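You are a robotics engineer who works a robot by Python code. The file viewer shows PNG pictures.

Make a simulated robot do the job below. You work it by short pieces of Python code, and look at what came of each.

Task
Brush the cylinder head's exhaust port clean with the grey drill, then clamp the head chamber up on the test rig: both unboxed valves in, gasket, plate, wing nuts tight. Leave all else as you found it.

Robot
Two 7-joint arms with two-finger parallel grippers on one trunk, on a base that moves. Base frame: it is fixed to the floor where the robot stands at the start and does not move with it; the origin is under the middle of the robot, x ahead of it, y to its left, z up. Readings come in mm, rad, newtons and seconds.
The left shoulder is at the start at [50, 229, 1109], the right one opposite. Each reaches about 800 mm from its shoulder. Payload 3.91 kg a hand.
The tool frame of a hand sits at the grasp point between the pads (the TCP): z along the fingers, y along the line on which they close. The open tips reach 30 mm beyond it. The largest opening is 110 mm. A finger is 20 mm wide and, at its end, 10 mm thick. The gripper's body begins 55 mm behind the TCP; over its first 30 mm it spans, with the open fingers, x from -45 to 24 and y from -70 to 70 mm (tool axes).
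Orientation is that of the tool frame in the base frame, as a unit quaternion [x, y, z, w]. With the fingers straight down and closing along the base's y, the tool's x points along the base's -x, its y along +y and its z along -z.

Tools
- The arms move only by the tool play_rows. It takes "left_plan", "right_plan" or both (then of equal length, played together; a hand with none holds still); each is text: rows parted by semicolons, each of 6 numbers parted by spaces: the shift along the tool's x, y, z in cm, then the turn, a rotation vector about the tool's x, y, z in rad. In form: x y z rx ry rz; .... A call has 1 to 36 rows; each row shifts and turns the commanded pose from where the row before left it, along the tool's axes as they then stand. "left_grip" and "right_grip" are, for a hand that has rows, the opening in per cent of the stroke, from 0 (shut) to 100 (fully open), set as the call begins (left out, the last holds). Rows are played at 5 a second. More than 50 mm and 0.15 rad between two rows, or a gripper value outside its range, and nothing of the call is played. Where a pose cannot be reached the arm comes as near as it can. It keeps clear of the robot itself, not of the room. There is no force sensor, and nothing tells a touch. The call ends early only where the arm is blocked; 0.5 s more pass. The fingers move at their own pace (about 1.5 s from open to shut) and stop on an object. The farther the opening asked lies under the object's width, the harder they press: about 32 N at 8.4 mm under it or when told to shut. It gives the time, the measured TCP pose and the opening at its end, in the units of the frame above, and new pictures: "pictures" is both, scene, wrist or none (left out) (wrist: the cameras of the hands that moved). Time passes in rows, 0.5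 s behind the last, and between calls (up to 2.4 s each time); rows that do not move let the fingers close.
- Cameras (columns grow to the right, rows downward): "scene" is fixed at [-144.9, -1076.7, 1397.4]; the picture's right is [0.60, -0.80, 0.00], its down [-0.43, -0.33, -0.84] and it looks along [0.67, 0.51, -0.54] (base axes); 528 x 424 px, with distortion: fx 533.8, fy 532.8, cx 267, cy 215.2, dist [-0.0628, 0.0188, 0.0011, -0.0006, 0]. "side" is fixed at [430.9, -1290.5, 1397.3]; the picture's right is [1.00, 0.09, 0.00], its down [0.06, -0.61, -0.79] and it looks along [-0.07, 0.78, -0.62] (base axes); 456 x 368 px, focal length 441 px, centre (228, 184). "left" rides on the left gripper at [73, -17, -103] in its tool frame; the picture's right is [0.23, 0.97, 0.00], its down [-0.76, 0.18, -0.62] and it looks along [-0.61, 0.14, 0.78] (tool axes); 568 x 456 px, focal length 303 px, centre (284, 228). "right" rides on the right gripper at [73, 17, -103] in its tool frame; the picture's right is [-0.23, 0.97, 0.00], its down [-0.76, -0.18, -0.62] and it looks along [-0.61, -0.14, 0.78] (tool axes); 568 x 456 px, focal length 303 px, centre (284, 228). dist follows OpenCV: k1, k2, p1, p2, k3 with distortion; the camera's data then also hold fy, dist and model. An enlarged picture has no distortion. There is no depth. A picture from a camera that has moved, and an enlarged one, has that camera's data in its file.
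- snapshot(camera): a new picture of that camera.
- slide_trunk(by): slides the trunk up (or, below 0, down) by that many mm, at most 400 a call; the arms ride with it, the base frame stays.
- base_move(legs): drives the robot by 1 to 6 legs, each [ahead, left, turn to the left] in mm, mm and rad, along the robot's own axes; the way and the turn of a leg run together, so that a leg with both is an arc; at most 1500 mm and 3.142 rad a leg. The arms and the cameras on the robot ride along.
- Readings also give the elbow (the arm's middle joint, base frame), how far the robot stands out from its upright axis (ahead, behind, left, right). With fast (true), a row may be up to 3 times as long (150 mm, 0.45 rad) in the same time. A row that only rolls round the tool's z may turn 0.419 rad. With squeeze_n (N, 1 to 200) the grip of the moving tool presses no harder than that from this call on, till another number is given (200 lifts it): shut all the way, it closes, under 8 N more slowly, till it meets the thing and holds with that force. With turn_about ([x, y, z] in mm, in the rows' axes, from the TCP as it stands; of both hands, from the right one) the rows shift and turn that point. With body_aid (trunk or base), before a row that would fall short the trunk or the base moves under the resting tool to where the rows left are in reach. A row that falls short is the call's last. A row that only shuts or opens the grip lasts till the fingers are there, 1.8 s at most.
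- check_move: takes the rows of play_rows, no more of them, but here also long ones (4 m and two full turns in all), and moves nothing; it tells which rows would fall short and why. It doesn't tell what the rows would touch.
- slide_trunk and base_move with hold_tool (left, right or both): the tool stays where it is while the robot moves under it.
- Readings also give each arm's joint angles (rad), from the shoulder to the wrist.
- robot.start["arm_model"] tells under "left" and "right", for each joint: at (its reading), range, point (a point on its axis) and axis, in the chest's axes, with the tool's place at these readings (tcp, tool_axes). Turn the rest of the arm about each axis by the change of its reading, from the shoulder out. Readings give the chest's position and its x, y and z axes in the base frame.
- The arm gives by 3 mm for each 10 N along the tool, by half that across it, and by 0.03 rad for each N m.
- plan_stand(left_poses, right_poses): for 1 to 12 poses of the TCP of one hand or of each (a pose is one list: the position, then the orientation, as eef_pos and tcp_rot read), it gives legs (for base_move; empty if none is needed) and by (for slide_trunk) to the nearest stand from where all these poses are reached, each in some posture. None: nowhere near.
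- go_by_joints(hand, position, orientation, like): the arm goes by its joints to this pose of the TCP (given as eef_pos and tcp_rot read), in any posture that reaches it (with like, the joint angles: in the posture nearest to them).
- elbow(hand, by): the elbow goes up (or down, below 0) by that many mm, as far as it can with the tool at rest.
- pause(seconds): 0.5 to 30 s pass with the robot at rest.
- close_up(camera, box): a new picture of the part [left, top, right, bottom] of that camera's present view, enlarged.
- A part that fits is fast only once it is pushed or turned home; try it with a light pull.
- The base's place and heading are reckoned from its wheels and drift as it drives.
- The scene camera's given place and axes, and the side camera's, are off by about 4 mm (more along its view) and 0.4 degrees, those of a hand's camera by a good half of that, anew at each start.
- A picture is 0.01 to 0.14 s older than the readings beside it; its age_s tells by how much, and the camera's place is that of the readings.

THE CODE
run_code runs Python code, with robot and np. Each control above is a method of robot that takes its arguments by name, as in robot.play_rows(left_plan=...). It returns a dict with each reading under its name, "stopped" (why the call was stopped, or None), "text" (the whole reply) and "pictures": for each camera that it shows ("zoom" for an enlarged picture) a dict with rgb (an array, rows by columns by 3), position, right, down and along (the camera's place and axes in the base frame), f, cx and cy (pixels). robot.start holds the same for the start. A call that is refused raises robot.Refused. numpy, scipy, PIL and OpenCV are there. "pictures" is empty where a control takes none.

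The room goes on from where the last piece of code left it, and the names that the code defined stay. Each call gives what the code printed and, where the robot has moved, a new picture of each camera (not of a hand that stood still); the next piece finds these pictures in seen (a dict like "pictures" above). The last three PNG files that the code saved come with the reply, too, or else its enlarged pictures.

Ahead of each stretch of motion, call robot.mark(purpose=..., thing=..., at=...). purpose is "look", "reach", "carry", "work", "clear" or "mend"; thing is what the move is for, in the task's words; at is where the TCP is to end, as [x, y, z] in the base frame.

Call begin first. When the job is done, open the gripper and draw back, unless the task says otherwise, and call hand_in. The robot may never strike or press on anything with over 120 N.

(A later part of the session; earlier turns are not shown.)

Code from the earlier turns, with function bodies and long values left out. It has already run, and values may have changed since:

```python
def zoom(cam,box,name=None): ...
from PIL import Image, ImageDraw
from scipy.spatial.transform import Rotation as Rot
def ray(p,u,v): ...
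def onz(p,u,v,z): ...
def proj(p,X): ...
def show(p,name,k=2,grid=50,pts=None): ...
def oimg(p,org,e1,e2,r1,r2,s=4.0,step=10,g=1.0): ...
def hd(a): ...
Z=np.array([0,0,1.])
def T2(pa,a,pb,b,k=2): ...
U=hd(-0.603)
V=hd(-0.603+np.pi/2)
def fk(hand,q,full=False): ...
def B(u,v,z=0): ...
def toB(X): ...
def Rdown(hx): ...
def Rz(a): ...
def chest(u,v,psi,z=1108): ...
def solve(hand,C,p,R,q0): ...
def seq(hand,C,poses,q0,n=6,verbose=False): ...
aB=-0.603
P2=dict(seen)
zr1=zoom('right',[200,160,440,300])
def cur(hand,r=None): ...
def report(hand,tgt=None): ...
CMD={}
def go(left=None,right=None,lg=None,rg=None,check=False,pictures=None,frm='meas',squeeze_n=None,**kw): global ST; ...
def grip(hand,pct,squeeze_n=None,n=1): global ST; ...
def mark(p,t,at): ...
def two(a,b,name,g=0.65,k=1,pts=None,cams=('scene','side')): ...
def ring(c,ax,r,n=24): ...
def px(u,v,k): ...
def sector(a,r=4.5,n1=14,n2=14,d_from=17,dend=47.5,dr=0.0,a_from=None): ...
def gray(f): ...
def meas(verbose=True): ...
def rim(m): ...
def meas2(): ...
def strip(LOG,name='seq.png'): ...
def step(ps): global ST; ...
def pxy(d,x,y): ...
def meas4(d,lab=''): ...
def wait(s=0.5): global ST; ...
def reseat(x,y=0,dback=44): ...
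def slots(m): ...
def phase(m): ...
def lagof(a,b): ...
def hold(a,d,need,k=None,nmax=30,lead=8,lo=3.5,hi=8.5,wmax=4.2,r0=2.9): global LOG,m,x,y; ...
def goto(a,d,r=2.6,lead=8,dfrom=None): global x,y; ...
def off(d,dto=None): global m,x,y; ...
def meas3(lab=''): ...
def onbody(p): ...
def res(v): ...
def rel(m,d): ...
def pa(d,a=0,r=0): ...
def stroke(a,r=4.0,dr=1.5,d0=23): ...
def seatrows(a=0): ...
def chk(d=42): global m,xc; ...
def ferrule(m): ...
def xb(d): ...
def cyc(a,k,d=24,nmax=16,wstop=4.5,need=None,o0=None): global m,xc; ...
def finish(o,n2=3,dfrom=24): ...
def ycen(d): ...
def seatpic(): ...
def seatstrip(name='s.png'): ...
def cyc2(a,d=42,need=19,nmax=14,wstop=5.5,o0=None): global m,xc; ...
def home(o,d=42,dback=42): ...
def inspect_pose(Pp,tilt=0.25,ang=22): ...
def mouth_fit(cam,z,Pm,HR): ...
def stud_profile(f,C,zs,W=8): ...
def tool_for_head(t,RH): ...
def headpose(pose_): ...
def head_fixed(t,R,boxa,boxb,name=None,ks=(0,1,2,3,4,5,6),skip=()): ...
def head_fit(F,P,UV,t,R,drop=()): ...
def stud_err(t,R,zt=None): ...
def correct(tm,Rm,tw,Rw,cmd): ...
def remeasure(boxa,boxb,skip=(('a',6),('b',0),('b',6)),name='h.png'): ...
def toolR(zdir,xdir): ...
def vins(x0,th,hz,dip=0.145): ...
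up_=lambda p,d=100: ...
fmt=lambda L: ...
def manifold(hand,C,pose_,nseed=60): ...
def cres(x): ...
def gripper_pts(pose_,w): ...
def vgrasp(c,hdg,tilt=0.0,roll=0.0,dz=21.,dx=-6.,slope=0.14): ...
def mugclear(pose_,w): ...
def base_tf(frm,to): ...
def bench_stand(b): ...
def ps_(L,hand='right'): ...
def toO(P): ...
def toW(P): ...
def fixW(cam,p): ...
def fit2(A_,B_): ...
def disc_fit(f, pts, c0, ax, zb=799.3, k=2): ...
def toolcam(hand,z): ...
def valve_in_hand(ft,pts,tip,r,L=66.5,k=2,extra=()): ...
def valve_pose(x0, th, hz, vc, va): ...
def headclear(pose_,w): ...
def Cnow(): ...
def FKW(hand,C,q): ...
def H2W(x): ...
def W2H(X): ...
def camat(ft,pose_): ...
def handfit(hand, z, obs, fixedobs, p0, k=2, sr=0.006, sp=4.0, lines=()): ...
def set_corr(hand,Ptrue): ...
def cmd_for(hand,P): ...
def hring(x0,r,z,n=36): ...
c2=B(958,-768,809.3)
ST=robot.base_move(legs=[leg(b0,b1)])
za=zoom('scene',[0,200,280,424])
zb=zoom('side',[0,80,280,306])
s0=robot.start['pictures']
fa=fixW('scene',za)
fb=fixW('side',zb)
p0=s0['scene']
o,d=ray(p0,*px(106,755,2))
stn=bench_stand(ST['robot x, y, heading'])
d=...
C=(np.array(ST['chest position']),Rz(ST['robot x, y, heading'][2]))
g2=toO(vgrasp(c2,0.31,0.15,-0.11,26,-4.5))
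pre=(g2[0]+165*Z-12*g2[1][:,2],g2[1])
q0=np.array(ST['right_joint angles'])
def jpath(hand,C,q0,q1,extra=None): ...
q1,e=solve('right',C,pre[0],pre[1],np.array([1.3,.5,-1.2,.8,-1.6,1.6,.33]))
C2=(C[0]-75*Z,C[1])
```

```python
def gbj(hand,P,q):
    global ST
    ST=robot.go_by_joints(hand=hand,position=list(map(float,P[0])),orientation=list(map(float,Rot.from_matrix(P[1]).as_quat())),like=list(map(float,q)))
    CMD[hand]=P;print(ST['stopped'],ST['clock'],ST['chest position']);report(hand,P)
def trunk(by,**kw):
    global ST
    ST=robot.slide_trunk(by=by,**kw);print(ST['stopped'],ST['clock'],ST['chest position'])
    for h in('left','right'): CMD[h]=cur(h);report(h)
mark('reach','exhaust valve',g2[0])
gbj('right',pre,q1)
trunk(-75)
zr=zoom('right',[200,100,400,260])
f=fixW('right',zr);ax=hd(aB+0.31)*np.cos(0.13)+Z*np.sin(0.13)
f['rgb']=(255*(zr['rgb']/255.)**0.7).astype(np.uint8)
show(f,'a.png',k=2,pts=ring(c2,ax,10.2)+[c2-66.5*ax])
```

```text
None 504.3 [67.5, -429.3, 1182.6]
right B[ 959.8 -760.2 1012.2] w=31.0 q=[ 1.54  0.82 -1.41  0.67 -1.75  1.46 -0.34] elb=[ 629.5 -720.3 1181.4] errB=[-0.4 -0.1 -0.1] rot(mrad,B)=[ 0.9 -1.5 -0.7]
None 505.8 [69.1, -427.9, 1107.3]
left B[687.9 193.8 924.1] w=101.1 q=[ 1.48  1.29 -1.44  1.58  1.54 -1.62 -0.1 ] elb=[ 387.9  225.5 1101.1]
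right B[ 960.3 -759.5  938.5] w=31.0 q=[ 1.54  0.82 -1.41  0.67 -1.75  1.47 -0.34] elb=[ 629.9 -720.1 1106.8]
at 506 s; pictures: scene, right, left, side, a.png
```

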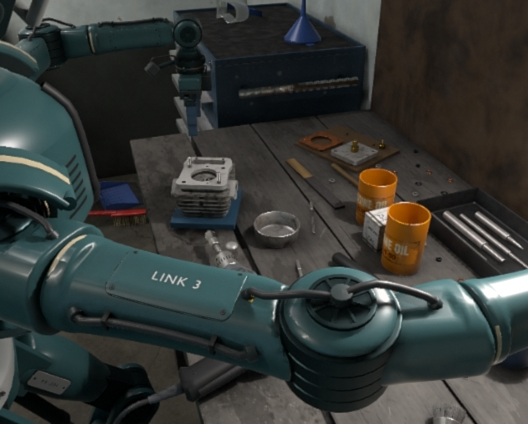

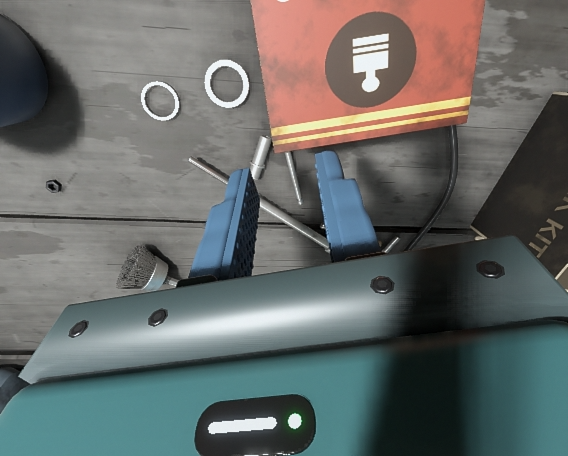

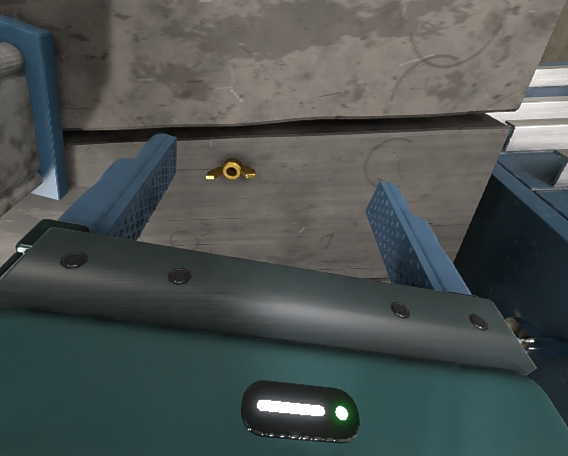

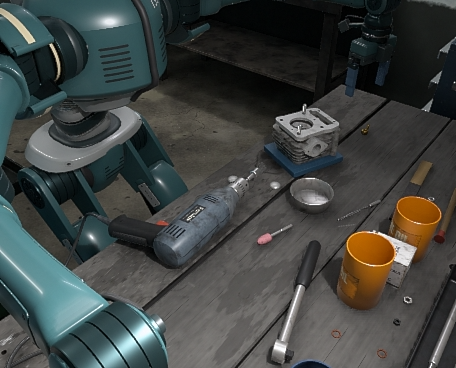

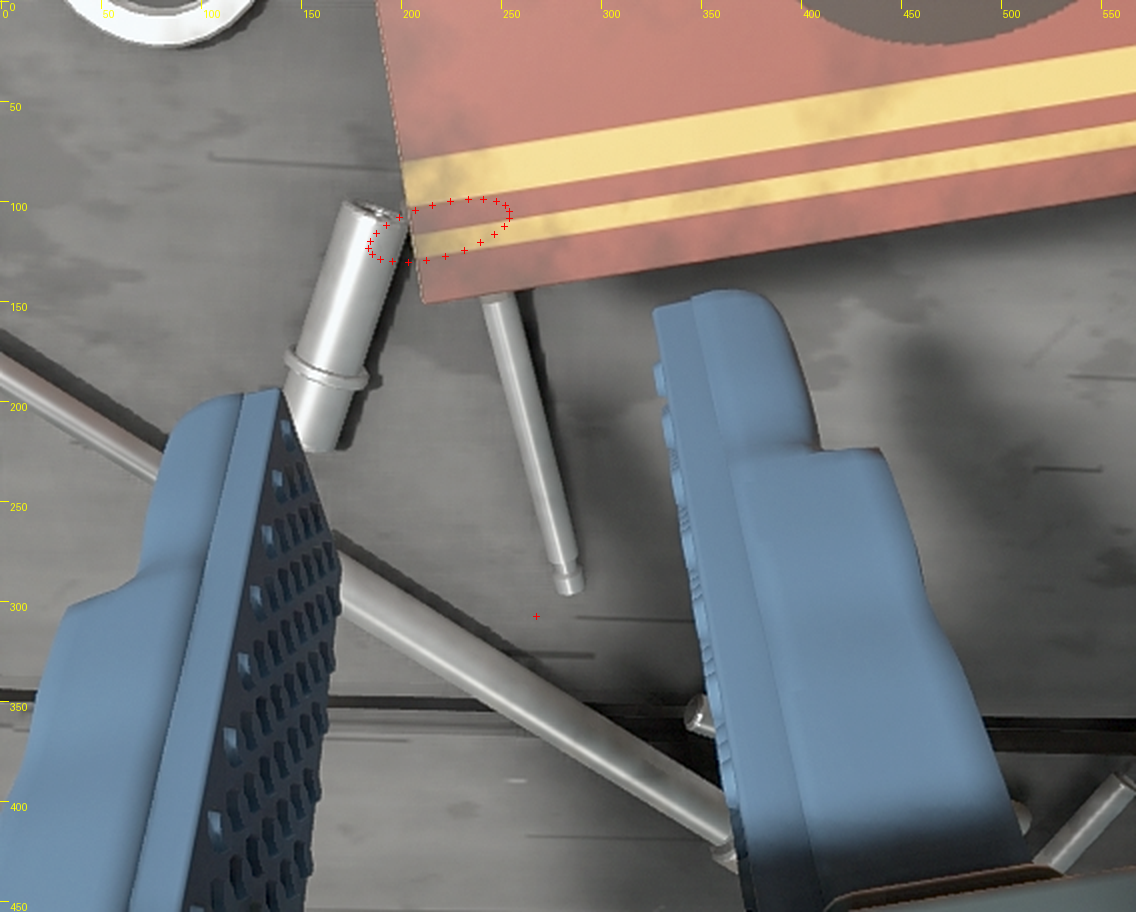

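```python
import os,glob
print(os.getcwd());fl=sorted(glob.glob('*'),key=os.path.getmtime);print(len(fl),fl[-60:])
def ispic(x): return isinstance(x,dict) and 'rgb' in x and 'position' in x
L=[]
for k_,v_ in list(globals().items()):
    if ispic(v_): L.append((k_,v_))
    elif isinstance(v_,dict):
        for k2,v2 in v_.items():
            if ispic(v2): L.append((k_+'.'+str(k2),v2))
            elif isinstance(v2,dict):
                for k3,v3 in v2.items():
                    if ispic(v3): L.append((k_+'.'+str(k2)+'.'+str(k3),v3))
X=B(1000,-780,830)
for n,p in L:
    if (X-p['position'])@p['along']>0:
        uv=proj(p,X)
        if -100<uv[0]<p['rgb'].shape[1]+100 and -100<uv[1]<p['rgb'].shape[0]+100: print(n,uv.round(),toB(np.array(p['position'])).round())
```

```text
/workdir/runs/start0
28 ['now.json', 'printed.txt', 'o1.png', 'o2.png', 'z2.png', 'z3.png', 'z1.png', 'now.png', 'cmp.png', 'z0.png', 'sc.png', 'seq.png', 'u.png', 'z.png', 's.png', 'rig.png', 'd.png', 'h.png', 'v.png', 'm.png', 'g.png', 'l.png', 'n.png', 'r.png', 'c.png', 'b.png', 'a.png', 'pics']
seen.right [304.  92.] [1016. -748. 1053.]
P1.right [329. 422.] [ 136. -426. 1144.]
P1.left [ 18. 402.] [ 314. -141. 1117.]
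P2.right [320. 287.] [ 534. -742. 1224.]
P2.left [ -3. 223.] [ 625. -416. 1197.]
zr1 [283. 362.] [ 534. -742. 1224.]
zl1 [ -7. 414.] [ 625. -416. 1197.]
pic [354. 384.] [ 753. -427. 1008.]
P4.right [154. 347.] [ 523. -561. 1103.]
P4.left [354. 384.] [ 753. -427. 1008.]
P5.right [153. 348.] [ 524. -561. 1102.]
f [285. -43.] [1011. -752. 1054.]
P6.right [389. 402.] [ 534. -548. 1027.]
P6.left [386. 469.] [ 582. -138. 1018.]
zr [297. -20.] [1016. -748. 1053.]
at 506 s; pictures: none, as the robot has not moved
```

```python
fl=sorted(glob.glob('pics/*'),key=os.path.getmtime);print(len(fl),[os.path.basename(x) for x in fl[-70:]])
two(P2['right'],zr1,'a.png',k=2,g=0.7)
Image.fromarray((255*(seen['right']['rgb']/255.)**0.8).astype(np.uint8)).resize((1136,912),Image.LANCZOS).save('b.png')
```

```text
1686 ['242_side.json', '026_zoom.png', '139_scene.json', '355_zoom.png', '047_side.png', '387_zoom.png', '264_scene.png', '419_right.png', '444_side.json', '736_side.png', '146_zoom.png', '754_left.json', '157_left.png', '005_zoom.json', '015_zoom.png', '124_zoom.png', '277_side.json', '178_zoom.png', '339_side.png', '761_zoom.json', '341_zoom.png', '601_zoom.png', '320_zoom.json', '799_side.png', '644_zoom.png', '348_right.json', '157_side.json', '069_side.json', '240_zoom.json', '847_side.json', '736_side.json', '317_scene.png', '001_scene.json', '125_left.png', '447_right.png', '743_right.png', '586_zoom.png', '275_zoom.json', '724_zoom.png', '562_zoom.json', '792_scene.json', '168_right.png', '348_side.png', '296_right.png', '277_left.json', '404_zoom.json', '296_left.json', '377_zoom.json', '757_zoom.json', '268_left.png', '000_right.json', '808_right.json', '194_right.png', '000_side.png', '824_zoom.json', '164_side.json', '463_zoom.png', '841_scene.json', '082_scene.json',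 '847_left.json', '792_left.png', '149_zoom.png', '131_zoom.json', '069_right.png', '640_zoom.png', '031_zoom.png', '542_zoom.png', '840_scene.png', '564_zoom.json', '123_zoom.png']
at 506 s; pictures: b.png
```

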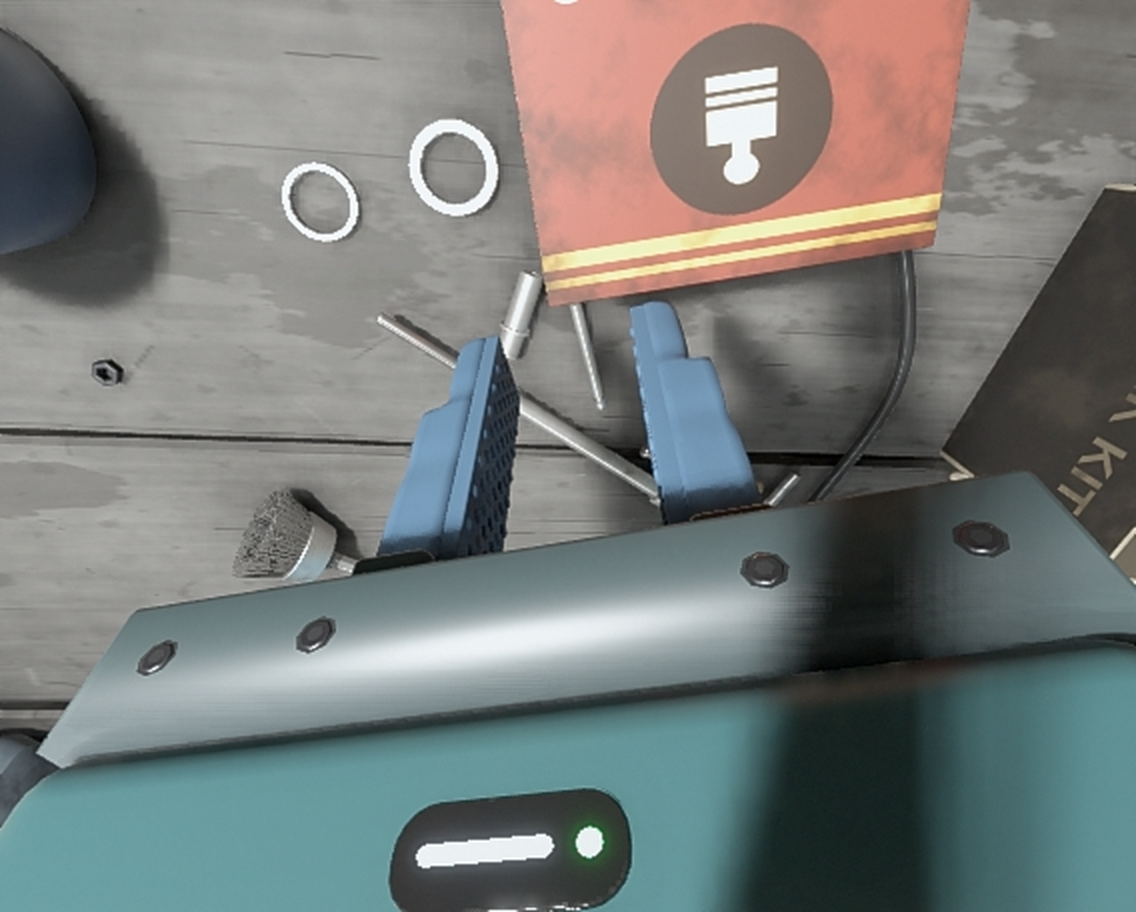

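```python
import json
print(open('pics/808_right.json').read()[:600])
def loadpic(fn):
    j=json.load(open(fn[:-4]+'.json'));p={k:(np.array(v) if isinstance(v,list) else v) for k,v in j.items()};p['rgb']=np.array(Image.open(fn).convert('RGB'));return p
X=B(1000,-800,840);out=[]
for fn in sorted(glob.glob('pics/*.png')):
    try: p=loadpic(fn)
    except Exception as e: continue
    if 'position' not in p: continue
    if (X-p['position'])@p['along']>0:
        uv=proj(p,X)
        if 0<uv[0]<p['rgb'].shape[1] and 0<uv[1]<(p['rgb'].shape[0] if 'zoom' in fn else 260): out.append(fn);print(fn,uv.round(),toB(np.array(p['position'])).round(),round(p['f']))
```

```text
{"position": [441.2, -1149.2, 955.5], "right": [-0.8519, -0.4862, -0.1947], "down": [-0.4852, 0.5932, 0.6424], "along": [-0.1969, 0.6418, -0.7412], "f": 302.7, "cx": 284.0, "cy": 228.0, "age_s": 0.02}
pics/048_zoom.png [260. 375.] [ 534. -742. 1224.] 716
pics/736_left.png [206. 208.] [ 302. -263. 1003.] 303
pics/737_zoom.png [ 57. 284.] [ 302. -263. 1003.] 554
pics/745_left.png [206. 208.] [ 302. -263. 1003.] 303
pics/847_right.png [337.  96.] [1016. -748. 1053.] 303
at 506 s; pictures: none, as the robot has not moved
```

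```python
for fn,nm in (('pics/048_zoom.png','a.png'),('pics/737_zoom.png','b.png')):
    p=loadpic(fn);p['rgb']=(255*(p['rgb']/255.)**0.7).astype(np.uint8);show(p,nm,k=2)
for fn in sorted(glob.glob('pics/*.png'))[-75:]:
    try: p=loadpic(fn)
    except: continue
    if 'side' in fn or 'scene' in fn: continue
    print(fn,toB(np.array(p['position'])).round(),round(p['f']),proj(p,c2).round())
```

```text
pics/790_zoom.png [ 624.  238. 1103.] 1810 [-1550.  1736.]
pics/792_left.png [ 614.  195. 1101.] 303 [-328.  306.]
pics/792_right.png [ 934. -739. 1058.] 303 [ 394. -129.]
pics/799_left.png [ 614.  195. 1101.] 303 [-328.  306.]
pics/799_right.png [ 934. -739. 1058.] 303 [ 394. -129.]
pics/800_zoom.png [ 934. -739. 1058.] 1255 [ 928. -636.]
pics/801_zoom.png [ 614.  195. 1101.] 1062 [-1150.   862.]
pics/802_zoom.png [ 614.  195. 1101.] 1810 [-3126.  1254.]
pics/803_right.png [ 934. -739. 1058.] 303 [ 394. -129.]
pics/805_left.png [ 614.  195. 1101.] 303 [-328.  306.]
pics/805_right.png [ 934. -739. 1058.] 303 [ 394. -129.]
pics/807_zoom.png [1015. -696.  956.] 1146 [1488. -300.]
pics/808_left.png [ 614.  195. 1101.] 303 [-328.  306.]
pics/808_right.png [1015. -696.  956.] 303 [608.  41.]
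pics/810_zoom.png [1018. -687.  934.] 1146 [1789. -263.]
pics/811_left.png [ 614.  195. 1101.] 303 [-328.  306.]
pics/811_right.png [1018. -687.  934.] 303 [688.  50.]
pics/814_zoom.png [ 989. -714. 1053.] 920 [ 835. -441.]
pics/815_left.png [ 614.  195. 1101.] 303 [-328.  306.]
pics/815_right.png [ 989. -714. 1053.] 303 [471. -25.]
pics/818_left.png [ 614.  195. 1101.] 303 [-328.  306.]
pics/819_right.png [ 989. -714. 1053.] 303 [471. -25.]
pics/822_left.png [ 614.  195. 1101.] 303 [-328.  306.]
pics/822_right.png [ 633. -167. 1082.] 303 [-448. -408.]
pics/823_zoom.png [1087. -819. 1397.] 2136 [-431. 2386.]
pics/824_zoom.png [ 633. -167. 1082.] 1104 [-2500. -2054.]
pics/825_left.png [ 614.  195. 1101.] 303 [-328.  306.]
pics/827_zoom.png [1087. -819. 1397.] 2136 [-431. 2337.]
pics/828_zoom.png [ 630. -166. 1030.] 1104 [-2072. -1539.]
pics/829_left.png [ 614.  195. 1101.] 303 [-328.  306.]
pics/829_right.png [ 630. -166. 1030.] 303 [-331. -267.]
pics/831_zoom.png [1087. -819. 1397.] 2136 [-431. 2289.]
pics/832_zoom.png [ 631. -165.  999.] 952 [-1556. -1071.]
pics/833_left.png [ 614.  195. 1101.] 303 [-328.  306.]
pics/833_right.png [ 631. -165.  999.] 303 [-270. -205.]
pics/835_zoom.png [1087. -819. 1397.] 2136 [-431. 2289.]
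pics/836_zoom.png [ 631. -165.  998.] 952 [-1556. -1069.]
pics/837_left.png [ 614.  195. 1101.] 303 [-328.  306.]
pics/837_right.png [ 631. -165.  998.] 303 [-270. -205.]
pics/838_zoom.png [ 631. -165.  998.] 2654 [-4714. -3464.]
pics/841_left.png [ 612.  198. 1102.] 303 [-338.  304.]
pics/841_right.png [ 632. -167. 1086.] 303 [-449. -410.]
pics/842_zoom.png [ 491. -969. 1397.] 986 [1124.  537.]
pics/843_zoom.png [1087. -819. 1397.] 718 [267. 779.]
pics/846_zoom.png [1016. -748. 1053.] 860 [230. 132.]
pics/847_left.png [ 613.  195. 1027.] 303 [-422.  348.]
pics/847_right.png [1016. -748. 1053.] 303 [281. 146.]
at 506 s; pictures: a.png, b.png
```

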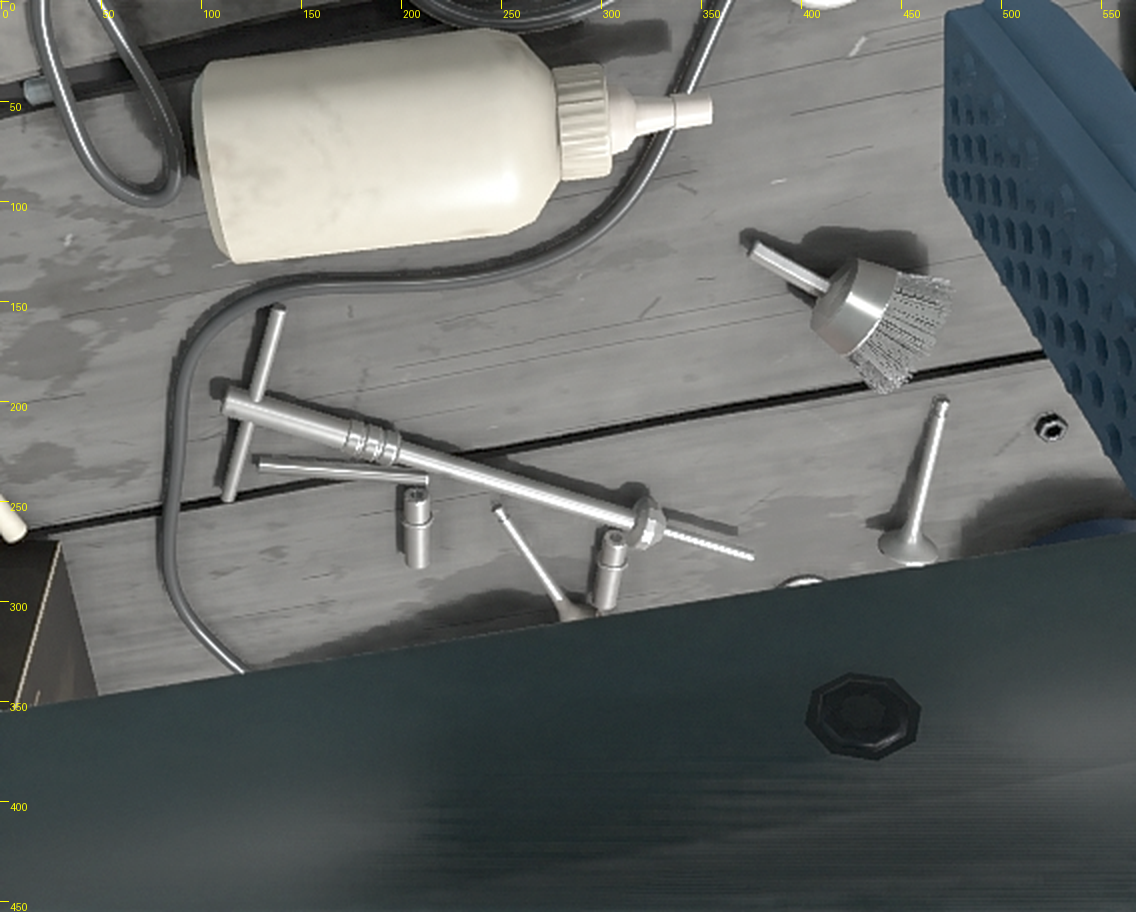

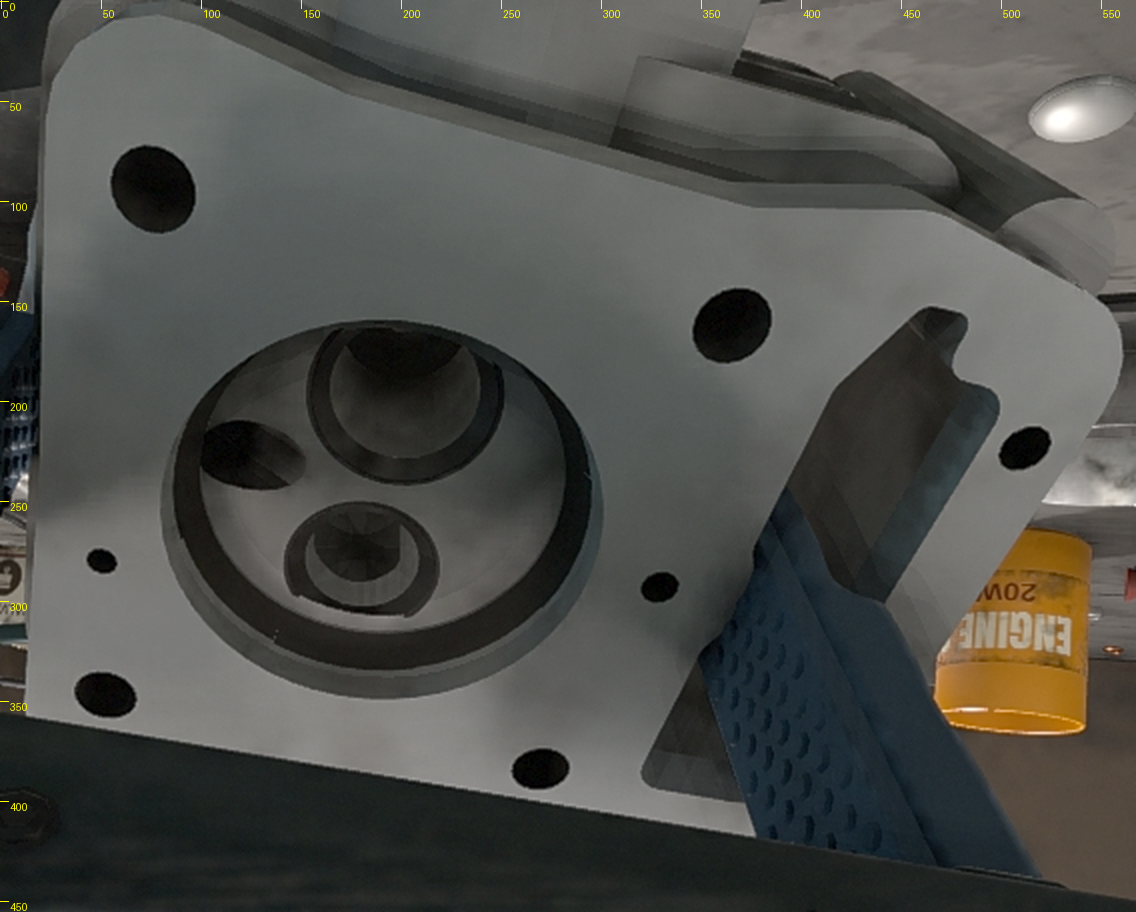

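```python
for fn,nm in (('pics/808_right.png','a.png'),('pics/811_right.png','b.png'),('pics/815_right.png','c.png')):
    p=loadpic(fn);p['rgb']=(255*(p['rgb']/255.)**0.7).astype(np.uint8);show(p,nm,k=2)
```

```text
at 506 s; pictures: a.png, b.png, c.png
```

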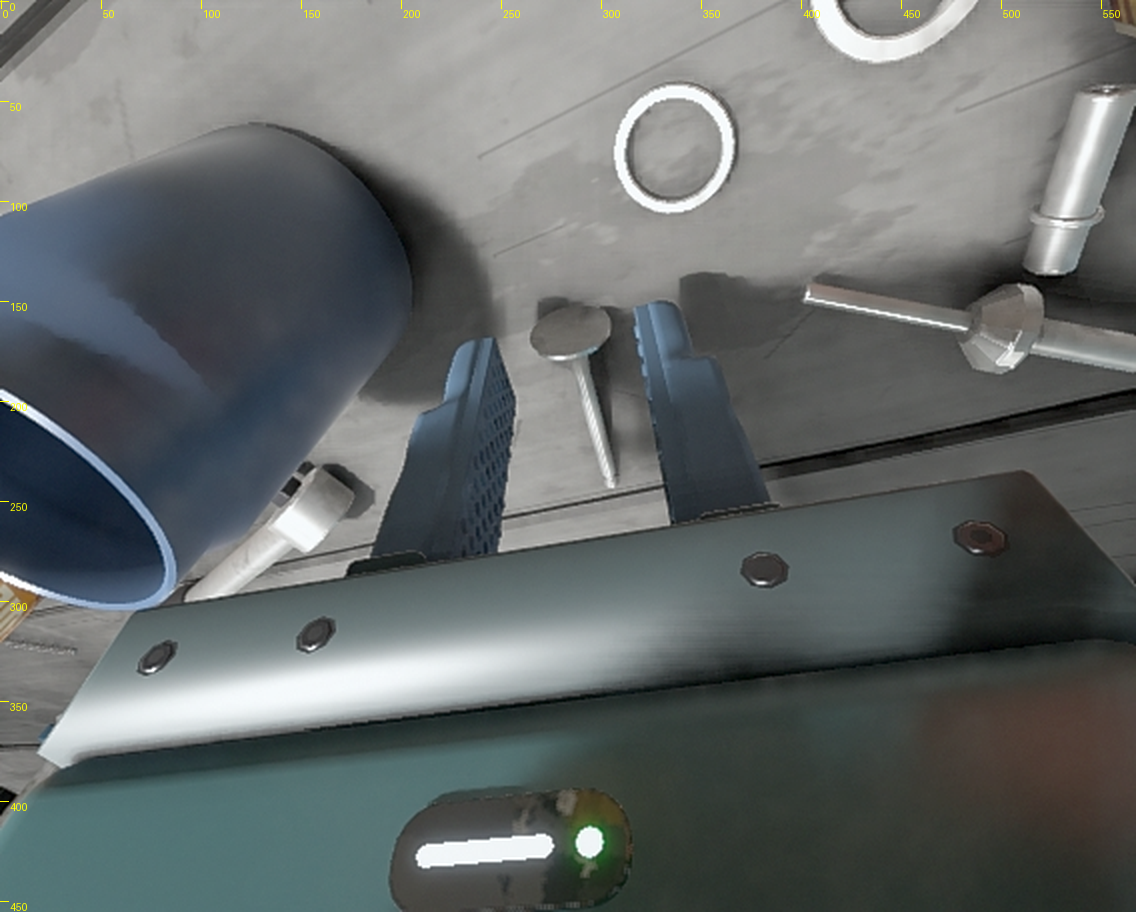

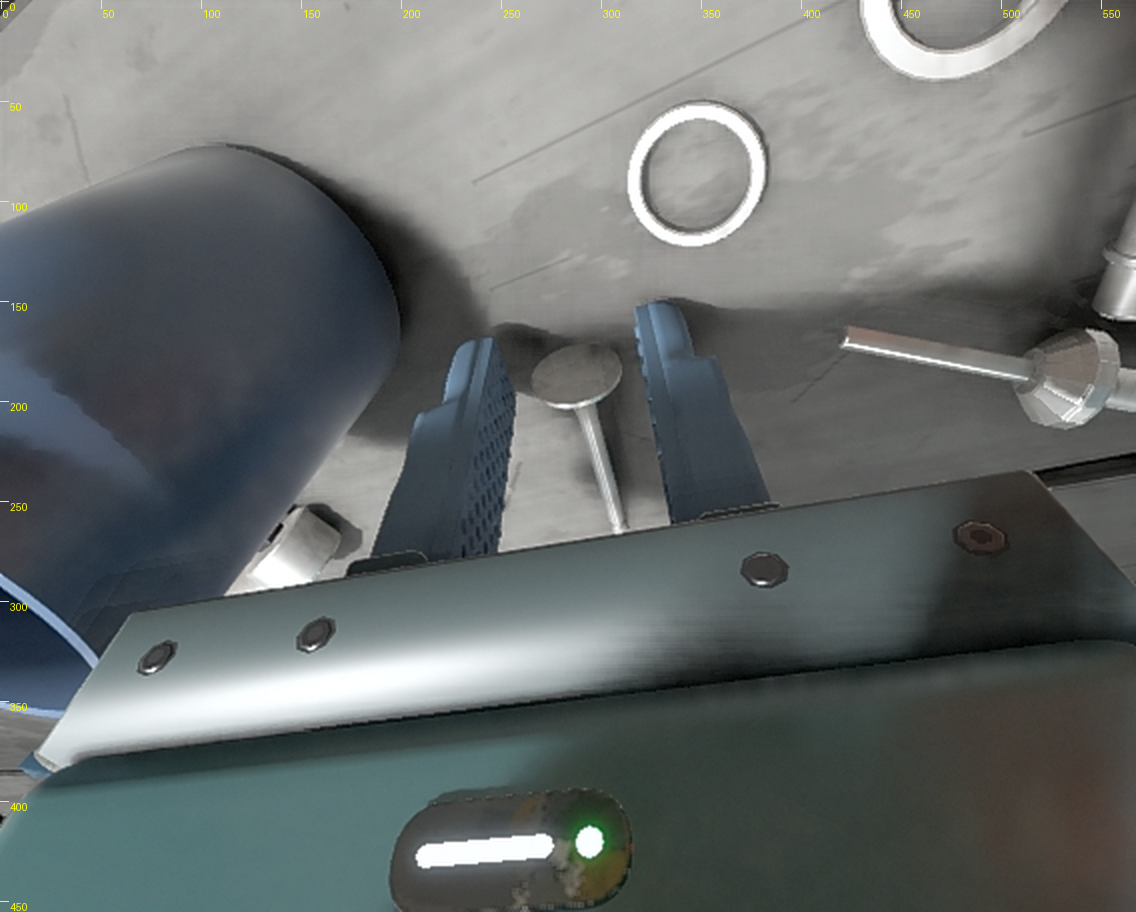

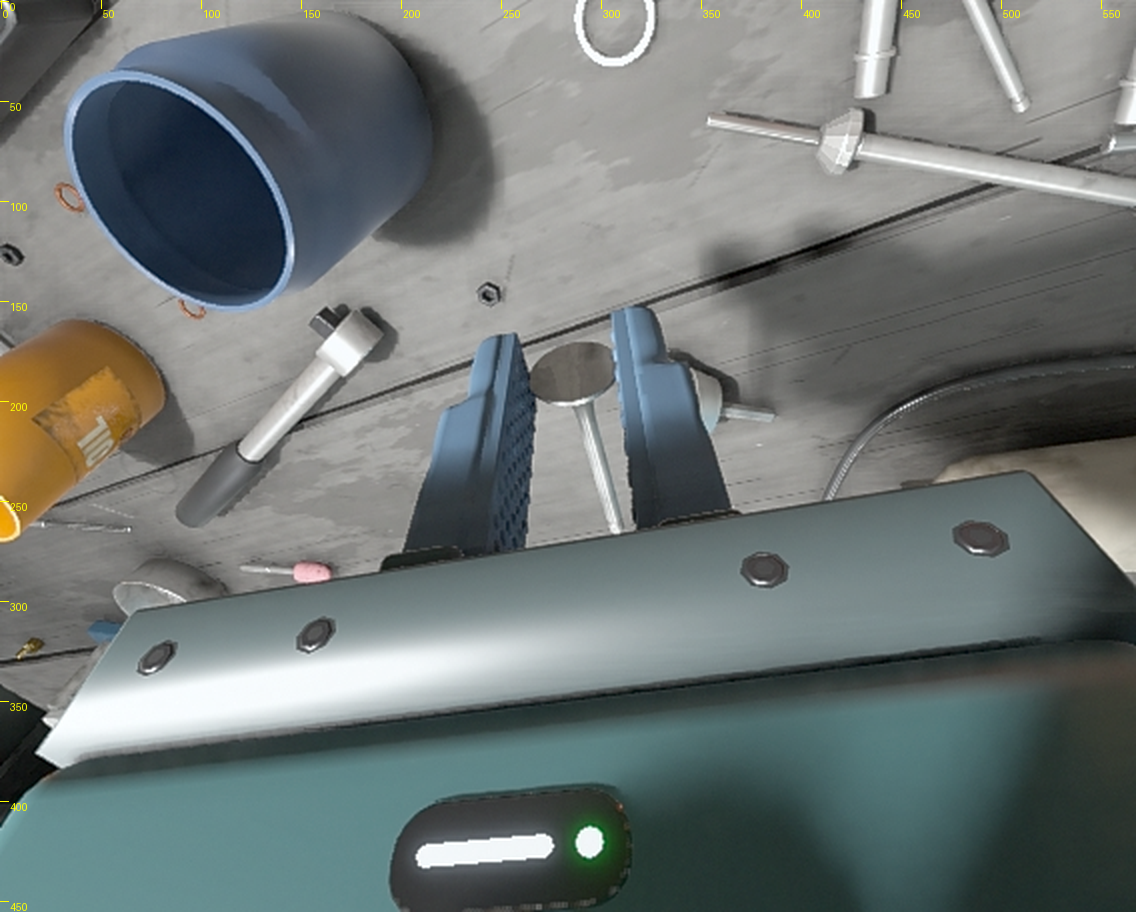

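```python
p808=fixW('right',loadpic('pics/808_right.png'));pn=fixW('right',seen['right']);p815=fixW('right',loadpic('pics/815_right.png'))
im=Image.fromarray((255*(p808['rgb']/255.)**0.6).astype(np.uint8)).crop((520,0,568,60)).resize((576,720),Image.BICUBIC);im.save('a.png')
for uv in ((1117,28),(1136,36),(1110,0)): print('808',toB(onz(p808,*px(*uv,2),799.3)))
for uv in ((551,304),(934,245),(502,0),(968,5)):
    print('now',uv,[toB(onz(pn,*px(*uv,2),zz)).round(0).tolist() for zz in (820,840,860,880,900)])
for nm,uv,uv8 in (('ring small',(320,202),(675,148)),('guide far',(532,273),(1104,90)),('guide near',(511,356),(1049,270)),('cutter tip',(380,319),(808,293))):
    X,r=T2(pn,uv,p808,uv8);print(nm,toB(X),r)
X,r=T2(pn,(601,405),p815,(1020,105));print('valve tip',toB(X),r)
print(toB(onz(pn,*px(601,405,2),802)),toB(onz(p815,*px(1020,105,2),802)))
```

```text
808 [ 966.6 -761.   799.3]
808 [ 963.8 -764.   799.3]
808 [ 971.8 -759.8  799.3]
now (551, 304) [[951.0, -766.0, 820.0], [956.0, -765.0, 840.0], [962.0, -764.0, 860.0], [967.0, -763.0, 880.0], [972.0, -761.0, 900.0]]
now (934, 245) [[982.0, -913.0, 820.0], [984.0, -899.0, 840.0], [987.0, -886.0, 860.0], [989.0, -872.0, 880.0], [992.0, -858.0, 900.0]]
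now (502, 0) [[1045.0, -746.0, 820.0], [1042.0, -746.0, 840.0], [1039.0, -747.0, 860.0], [1036.0, -747.0, 880.0], [1033.0, -748.0, 900.0]]
now (968, 5) [[1056.0, -897.0, 820.0], [1052.0, -885.0, 840.0], [1048.0, -872.0, 860.0], [1044.0, -860.0, 880.0], [1040.0, -847.0, 900.0]]
ring small [ 980.5 -678.9  803.5] [0.4, 0.4]
guide far [ 957.9 -758.8  801.7] [1.0, 1.0]
guide near [ 921.2 -750.7  799.3] [1.4, 1.4]
cutter tip [ 939.1 -698.7  810.5] [0.6, 0.6]
valve tip [ 896.9 -794.7  789.9] [0.3, 0.3]
[ 901.9 -792.9  802. ] [ 901.1 -790.9  802. ]
at 506 s; pictures: a.png
```

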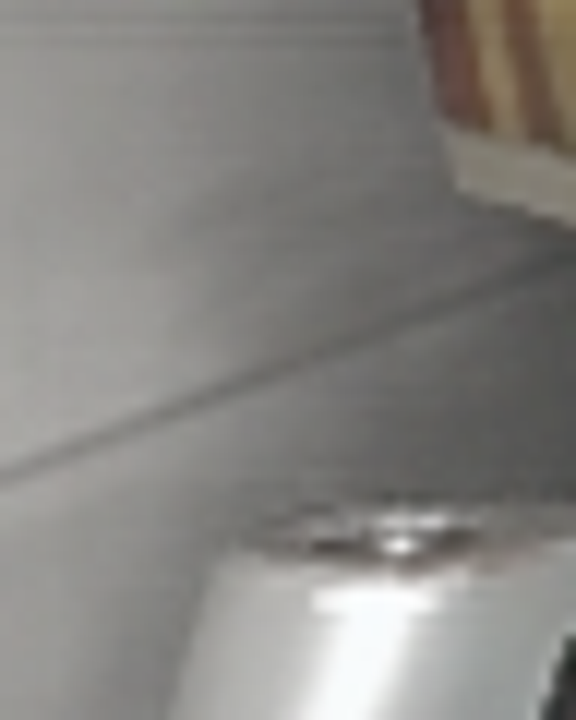

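```python
zr=zoom('right',[230,120,370,250]);fz=fixW('right',zr)
a=oimg(fz,B(940,-780,805),-V,U,(-50,70),(-80,50),s=7,g=0.7)
b=oimg(p815,B(940,-780,805),-V,U,(-50,70),(-80,50),s=7,g=0.7)
Image.fromarray(np.hstack([a,b])).save('a.png')
fz['rgb']=(255*(zr['rgb']/255.)**0.8).astype(np.uint8);show(fz,'b.png',k=2)
```

```text
at 506 s; pictures: a.png, b.png
```

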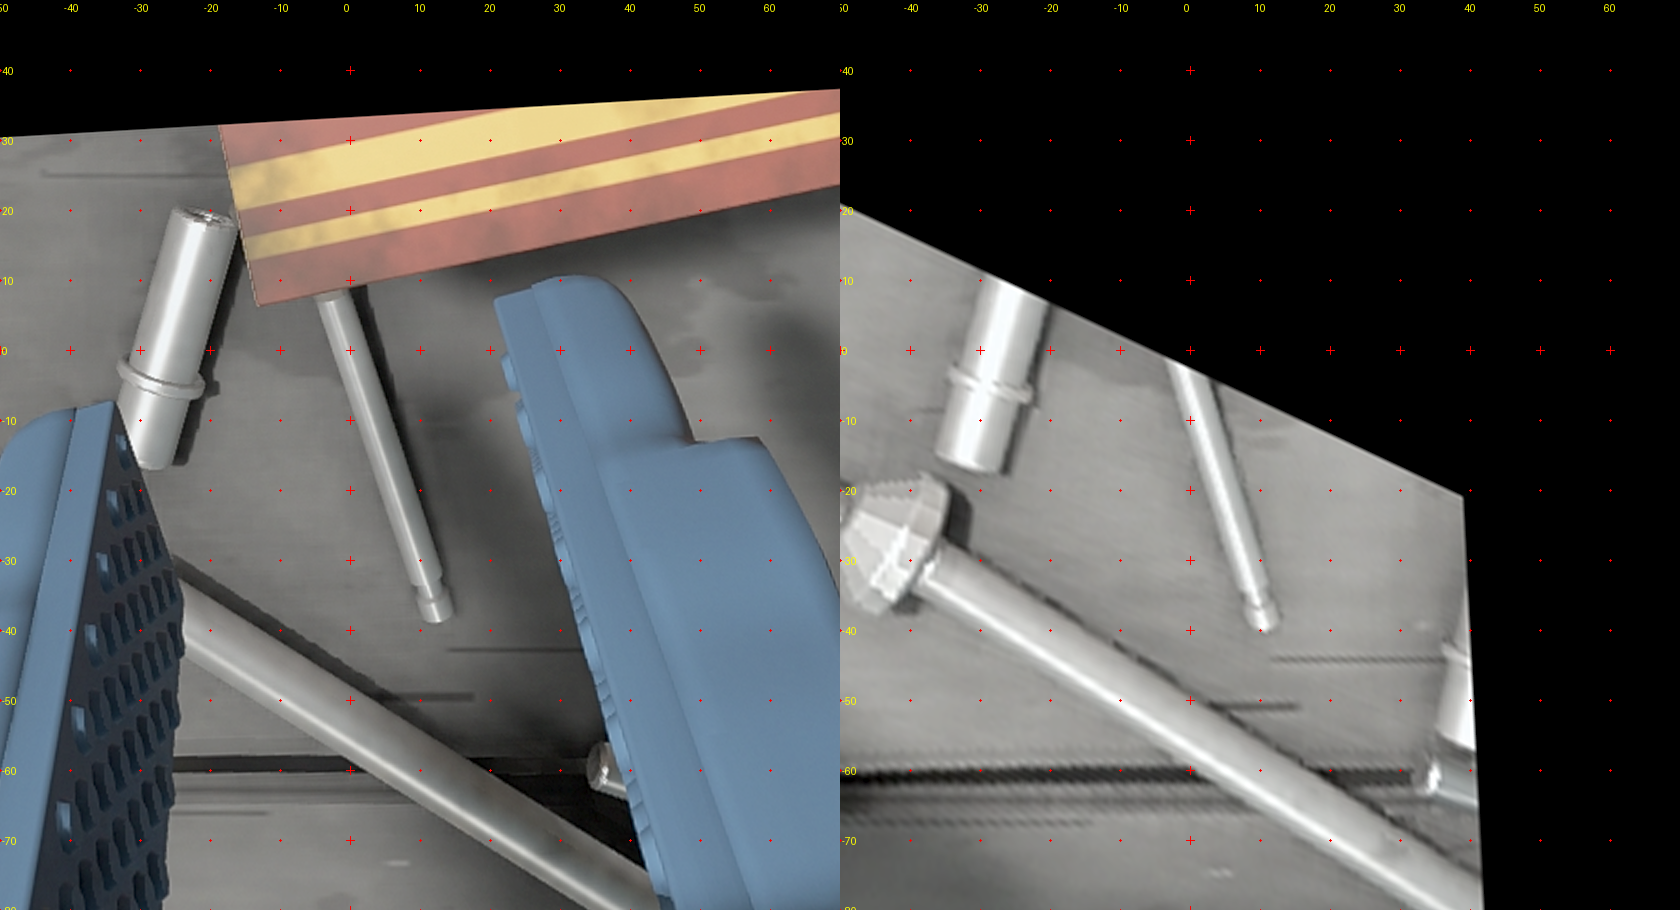

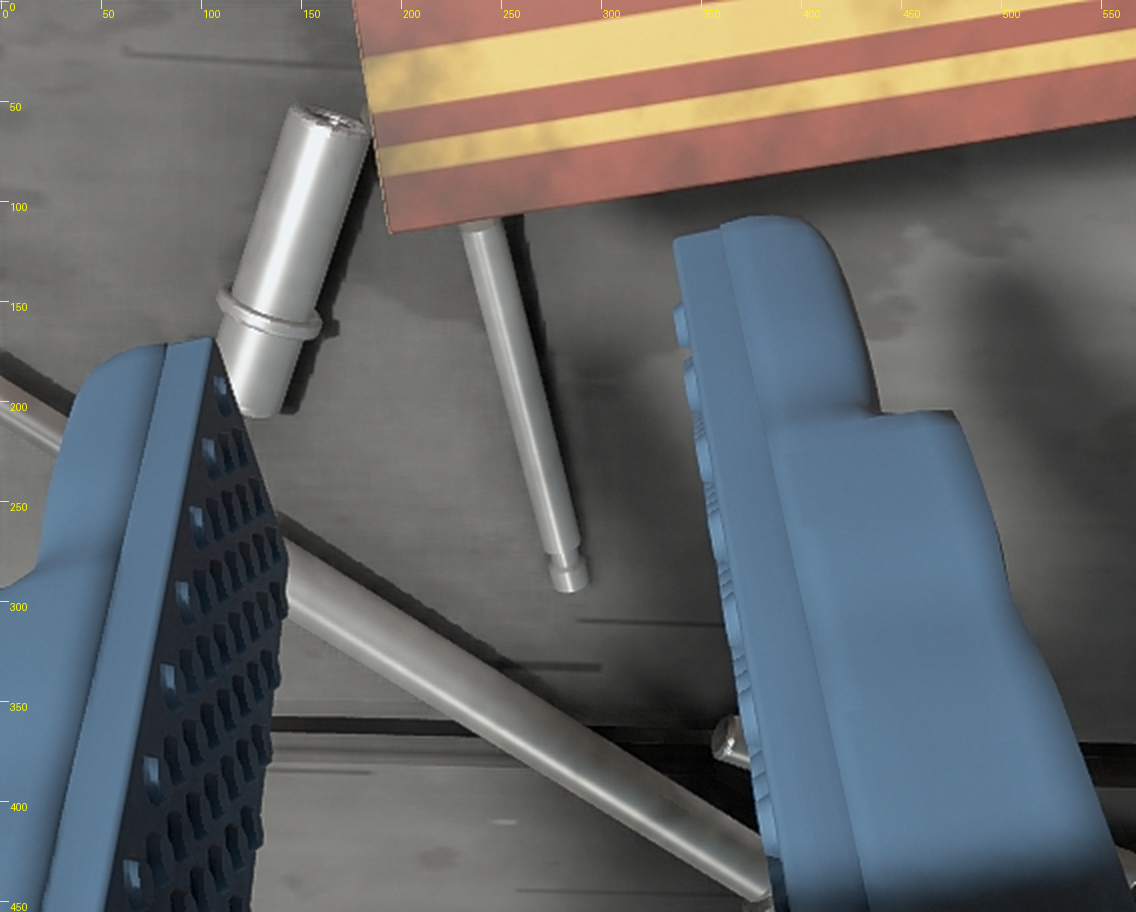

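```python
tip2=B(901.3,-793,801.8);h2=0.325;sl=0.117
ax2=hd(aB+h2)*np.cos(sl)+Z*np.sin(sl)
Rs=Rdown(aB+h2)@Rot.from_rotvec([0,sl,0]).as_matrix();print(Rs[:,0]-ax2)
gs=(tip2+30*ax2-26.3*Rs[:,2],Rs);gsO=toO(gs);print(toB(gs[0]))
hov=(gsO[0]-14*Rs[:,2],gsO[1])
mark('reach','exhaust valve',gsO[0])
go(right=[(gsO[0]-85*Rs[:,2]+8*ax2,gsO[1]),hov],rg=13,frm='cmd',vmax=25,blend=25)
zr=zoom('right',[215,95,375,255]);fz=fixW('right',zr);fz['rgb']=(255*(zr['rgb']/255.)**0.7).astype(np.uint8)
show(fz,'a.png',k=2,pts=[tip2+s*ax2 for s in (0,20,30,40,66.5)]+ring(tip2+66.5*ax2,ax2,10.2))
```

```text
[ 0. -0.  0.]
[ 926.6 -784.5  831.4]
rows 6 t 507.9 stopped: None chest z 1107.4
right B[ 930.2 -782.7  844.3] w=14.5 q=[ 1.35  0.86 -1.36  0.61 -1.63  1.37 -0.47] elb=[ 616.5 -731.  1066.1] errB=[ 0.5 -1.9 -1. ] rot(mrad,B)=[ 1.1 -1.8 -3.9]
at 508 s; pictures: scene, right, side, a.png
```

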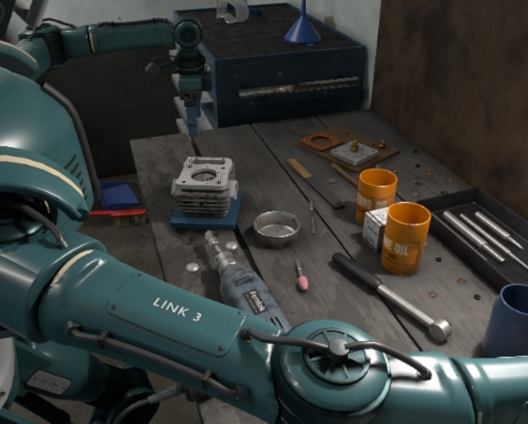

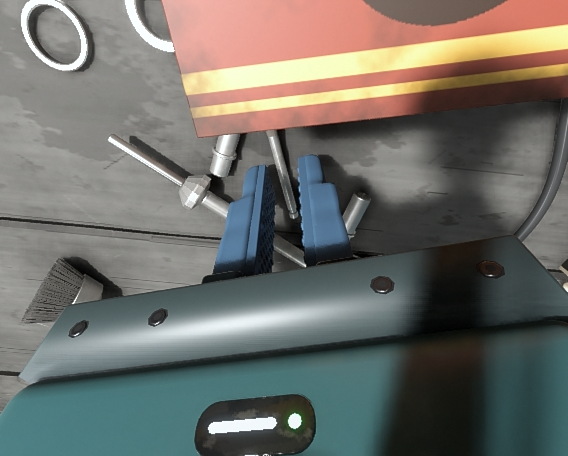

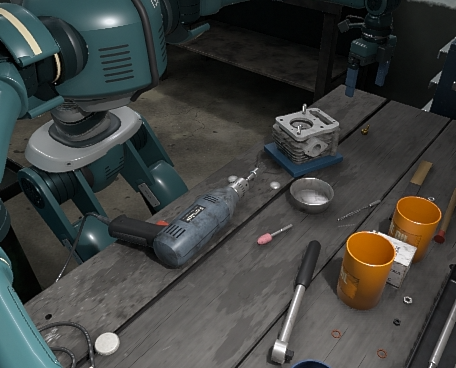

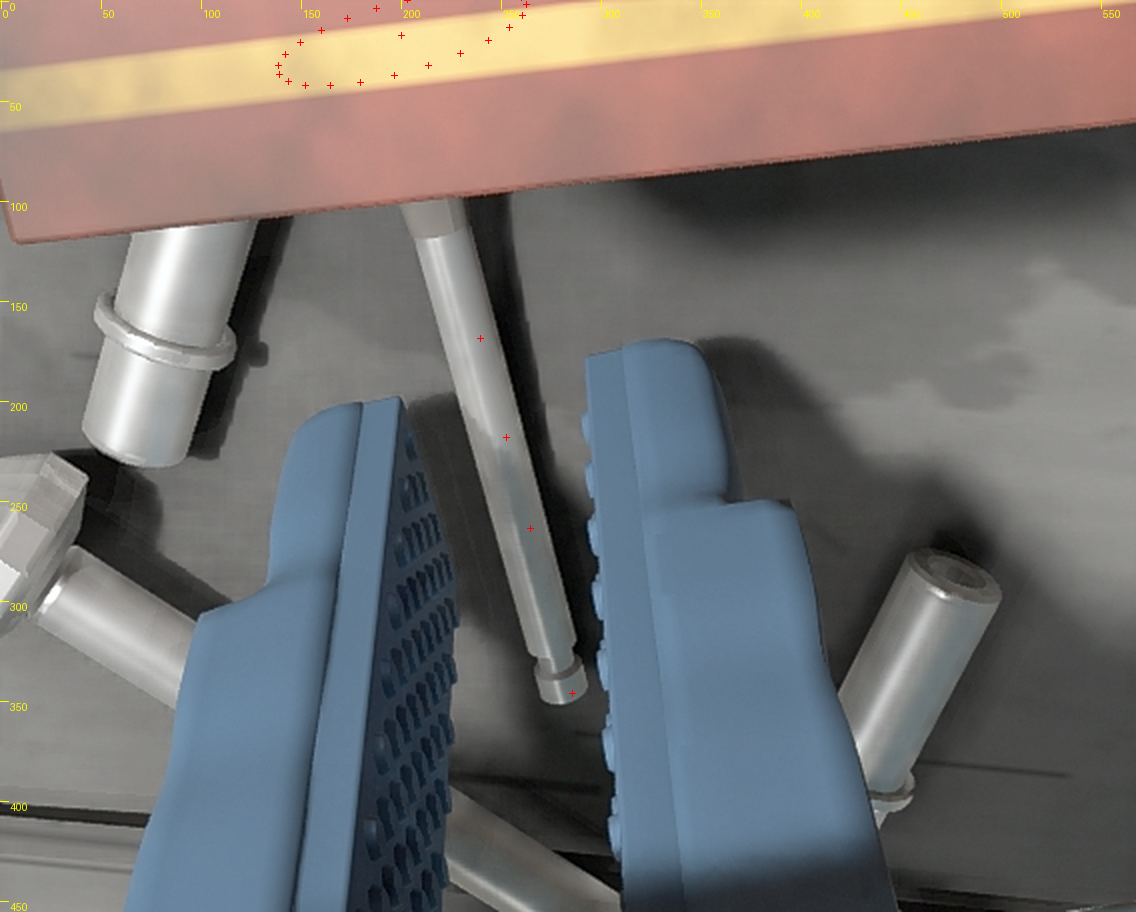

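```python
X,r=T2(pn,(551,304),fz,(17,243));print('box corner',toB(X),r)
ta=onz(fz,*px(562,690,2),801.9);tb=onz(fz,*px(442,234,2),807.3);print(toB(ta),toB(tb),np.linalg.norm(ta-tb),np.arctan2((tb-ta)@V,(tb-ta)@U))
tip2=ta;h2=np.arctan2((tb-ta)@V,(tb-ta)@U)
ax2=hd(aB+h2)*np.cos(sl)+Z*np.sin(sl);Rs=Rdown(aB+h2)@Rot.from_rotvec([0,sl,0]).as_matrix()
gs=(tip2+30*ax2-26.6*Rs[:,2]+0.8*V,Rs);gsO=toO(gs)
go(right=[gsO],frm='cmd',vmax=8)
grip('right',0,squeeze_n=12)
zr=zoom('right',[215,95,375,275]);fz=fixW('right',zr);fz['rgb']=(255*(zr['rgb']/255.)**0.7).astype(np.uint8)
show(fz,'a.png',k=2,pts=[tip2+s*ax2 for s in (0,20,30,40,66.5)])
```

```text
box corner [ 967.8 -762.2  886.3] [0.4, 0.4]
[ 901.5 -791.9  801.9] [ 948.  -776.3  807.3] 49.28382077510224 0.3240593537349699
rows 4 t 509.3 stopped: None chest z 1107.4
right B[ 931.4 -779.5  831.4] w=14.5 q=[ 1.33  0.84 -1.36  0.58 -1.63  1.35 -0.48] elb=[ 620.5 -725.8 1059.4] errB=[-0.1 -1.1 -0.4] rot(mrad,B)=[ 1.1 -1.8 -3. ]
stopped: None
right B[ 931.4 -779.5  831.4] w=4.0 q=[ 1.33  0.84 -1.36  0.58 -1.63  1.35 -0.48] elb=[ 620.5 -725.8 1059.4] errB=[-0.1 -1.1 -0.4] rot(mrad,B)=[ 1.1 -1.8 -3. ]
at 511 s; pictures: scene, right, side, a.png
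```

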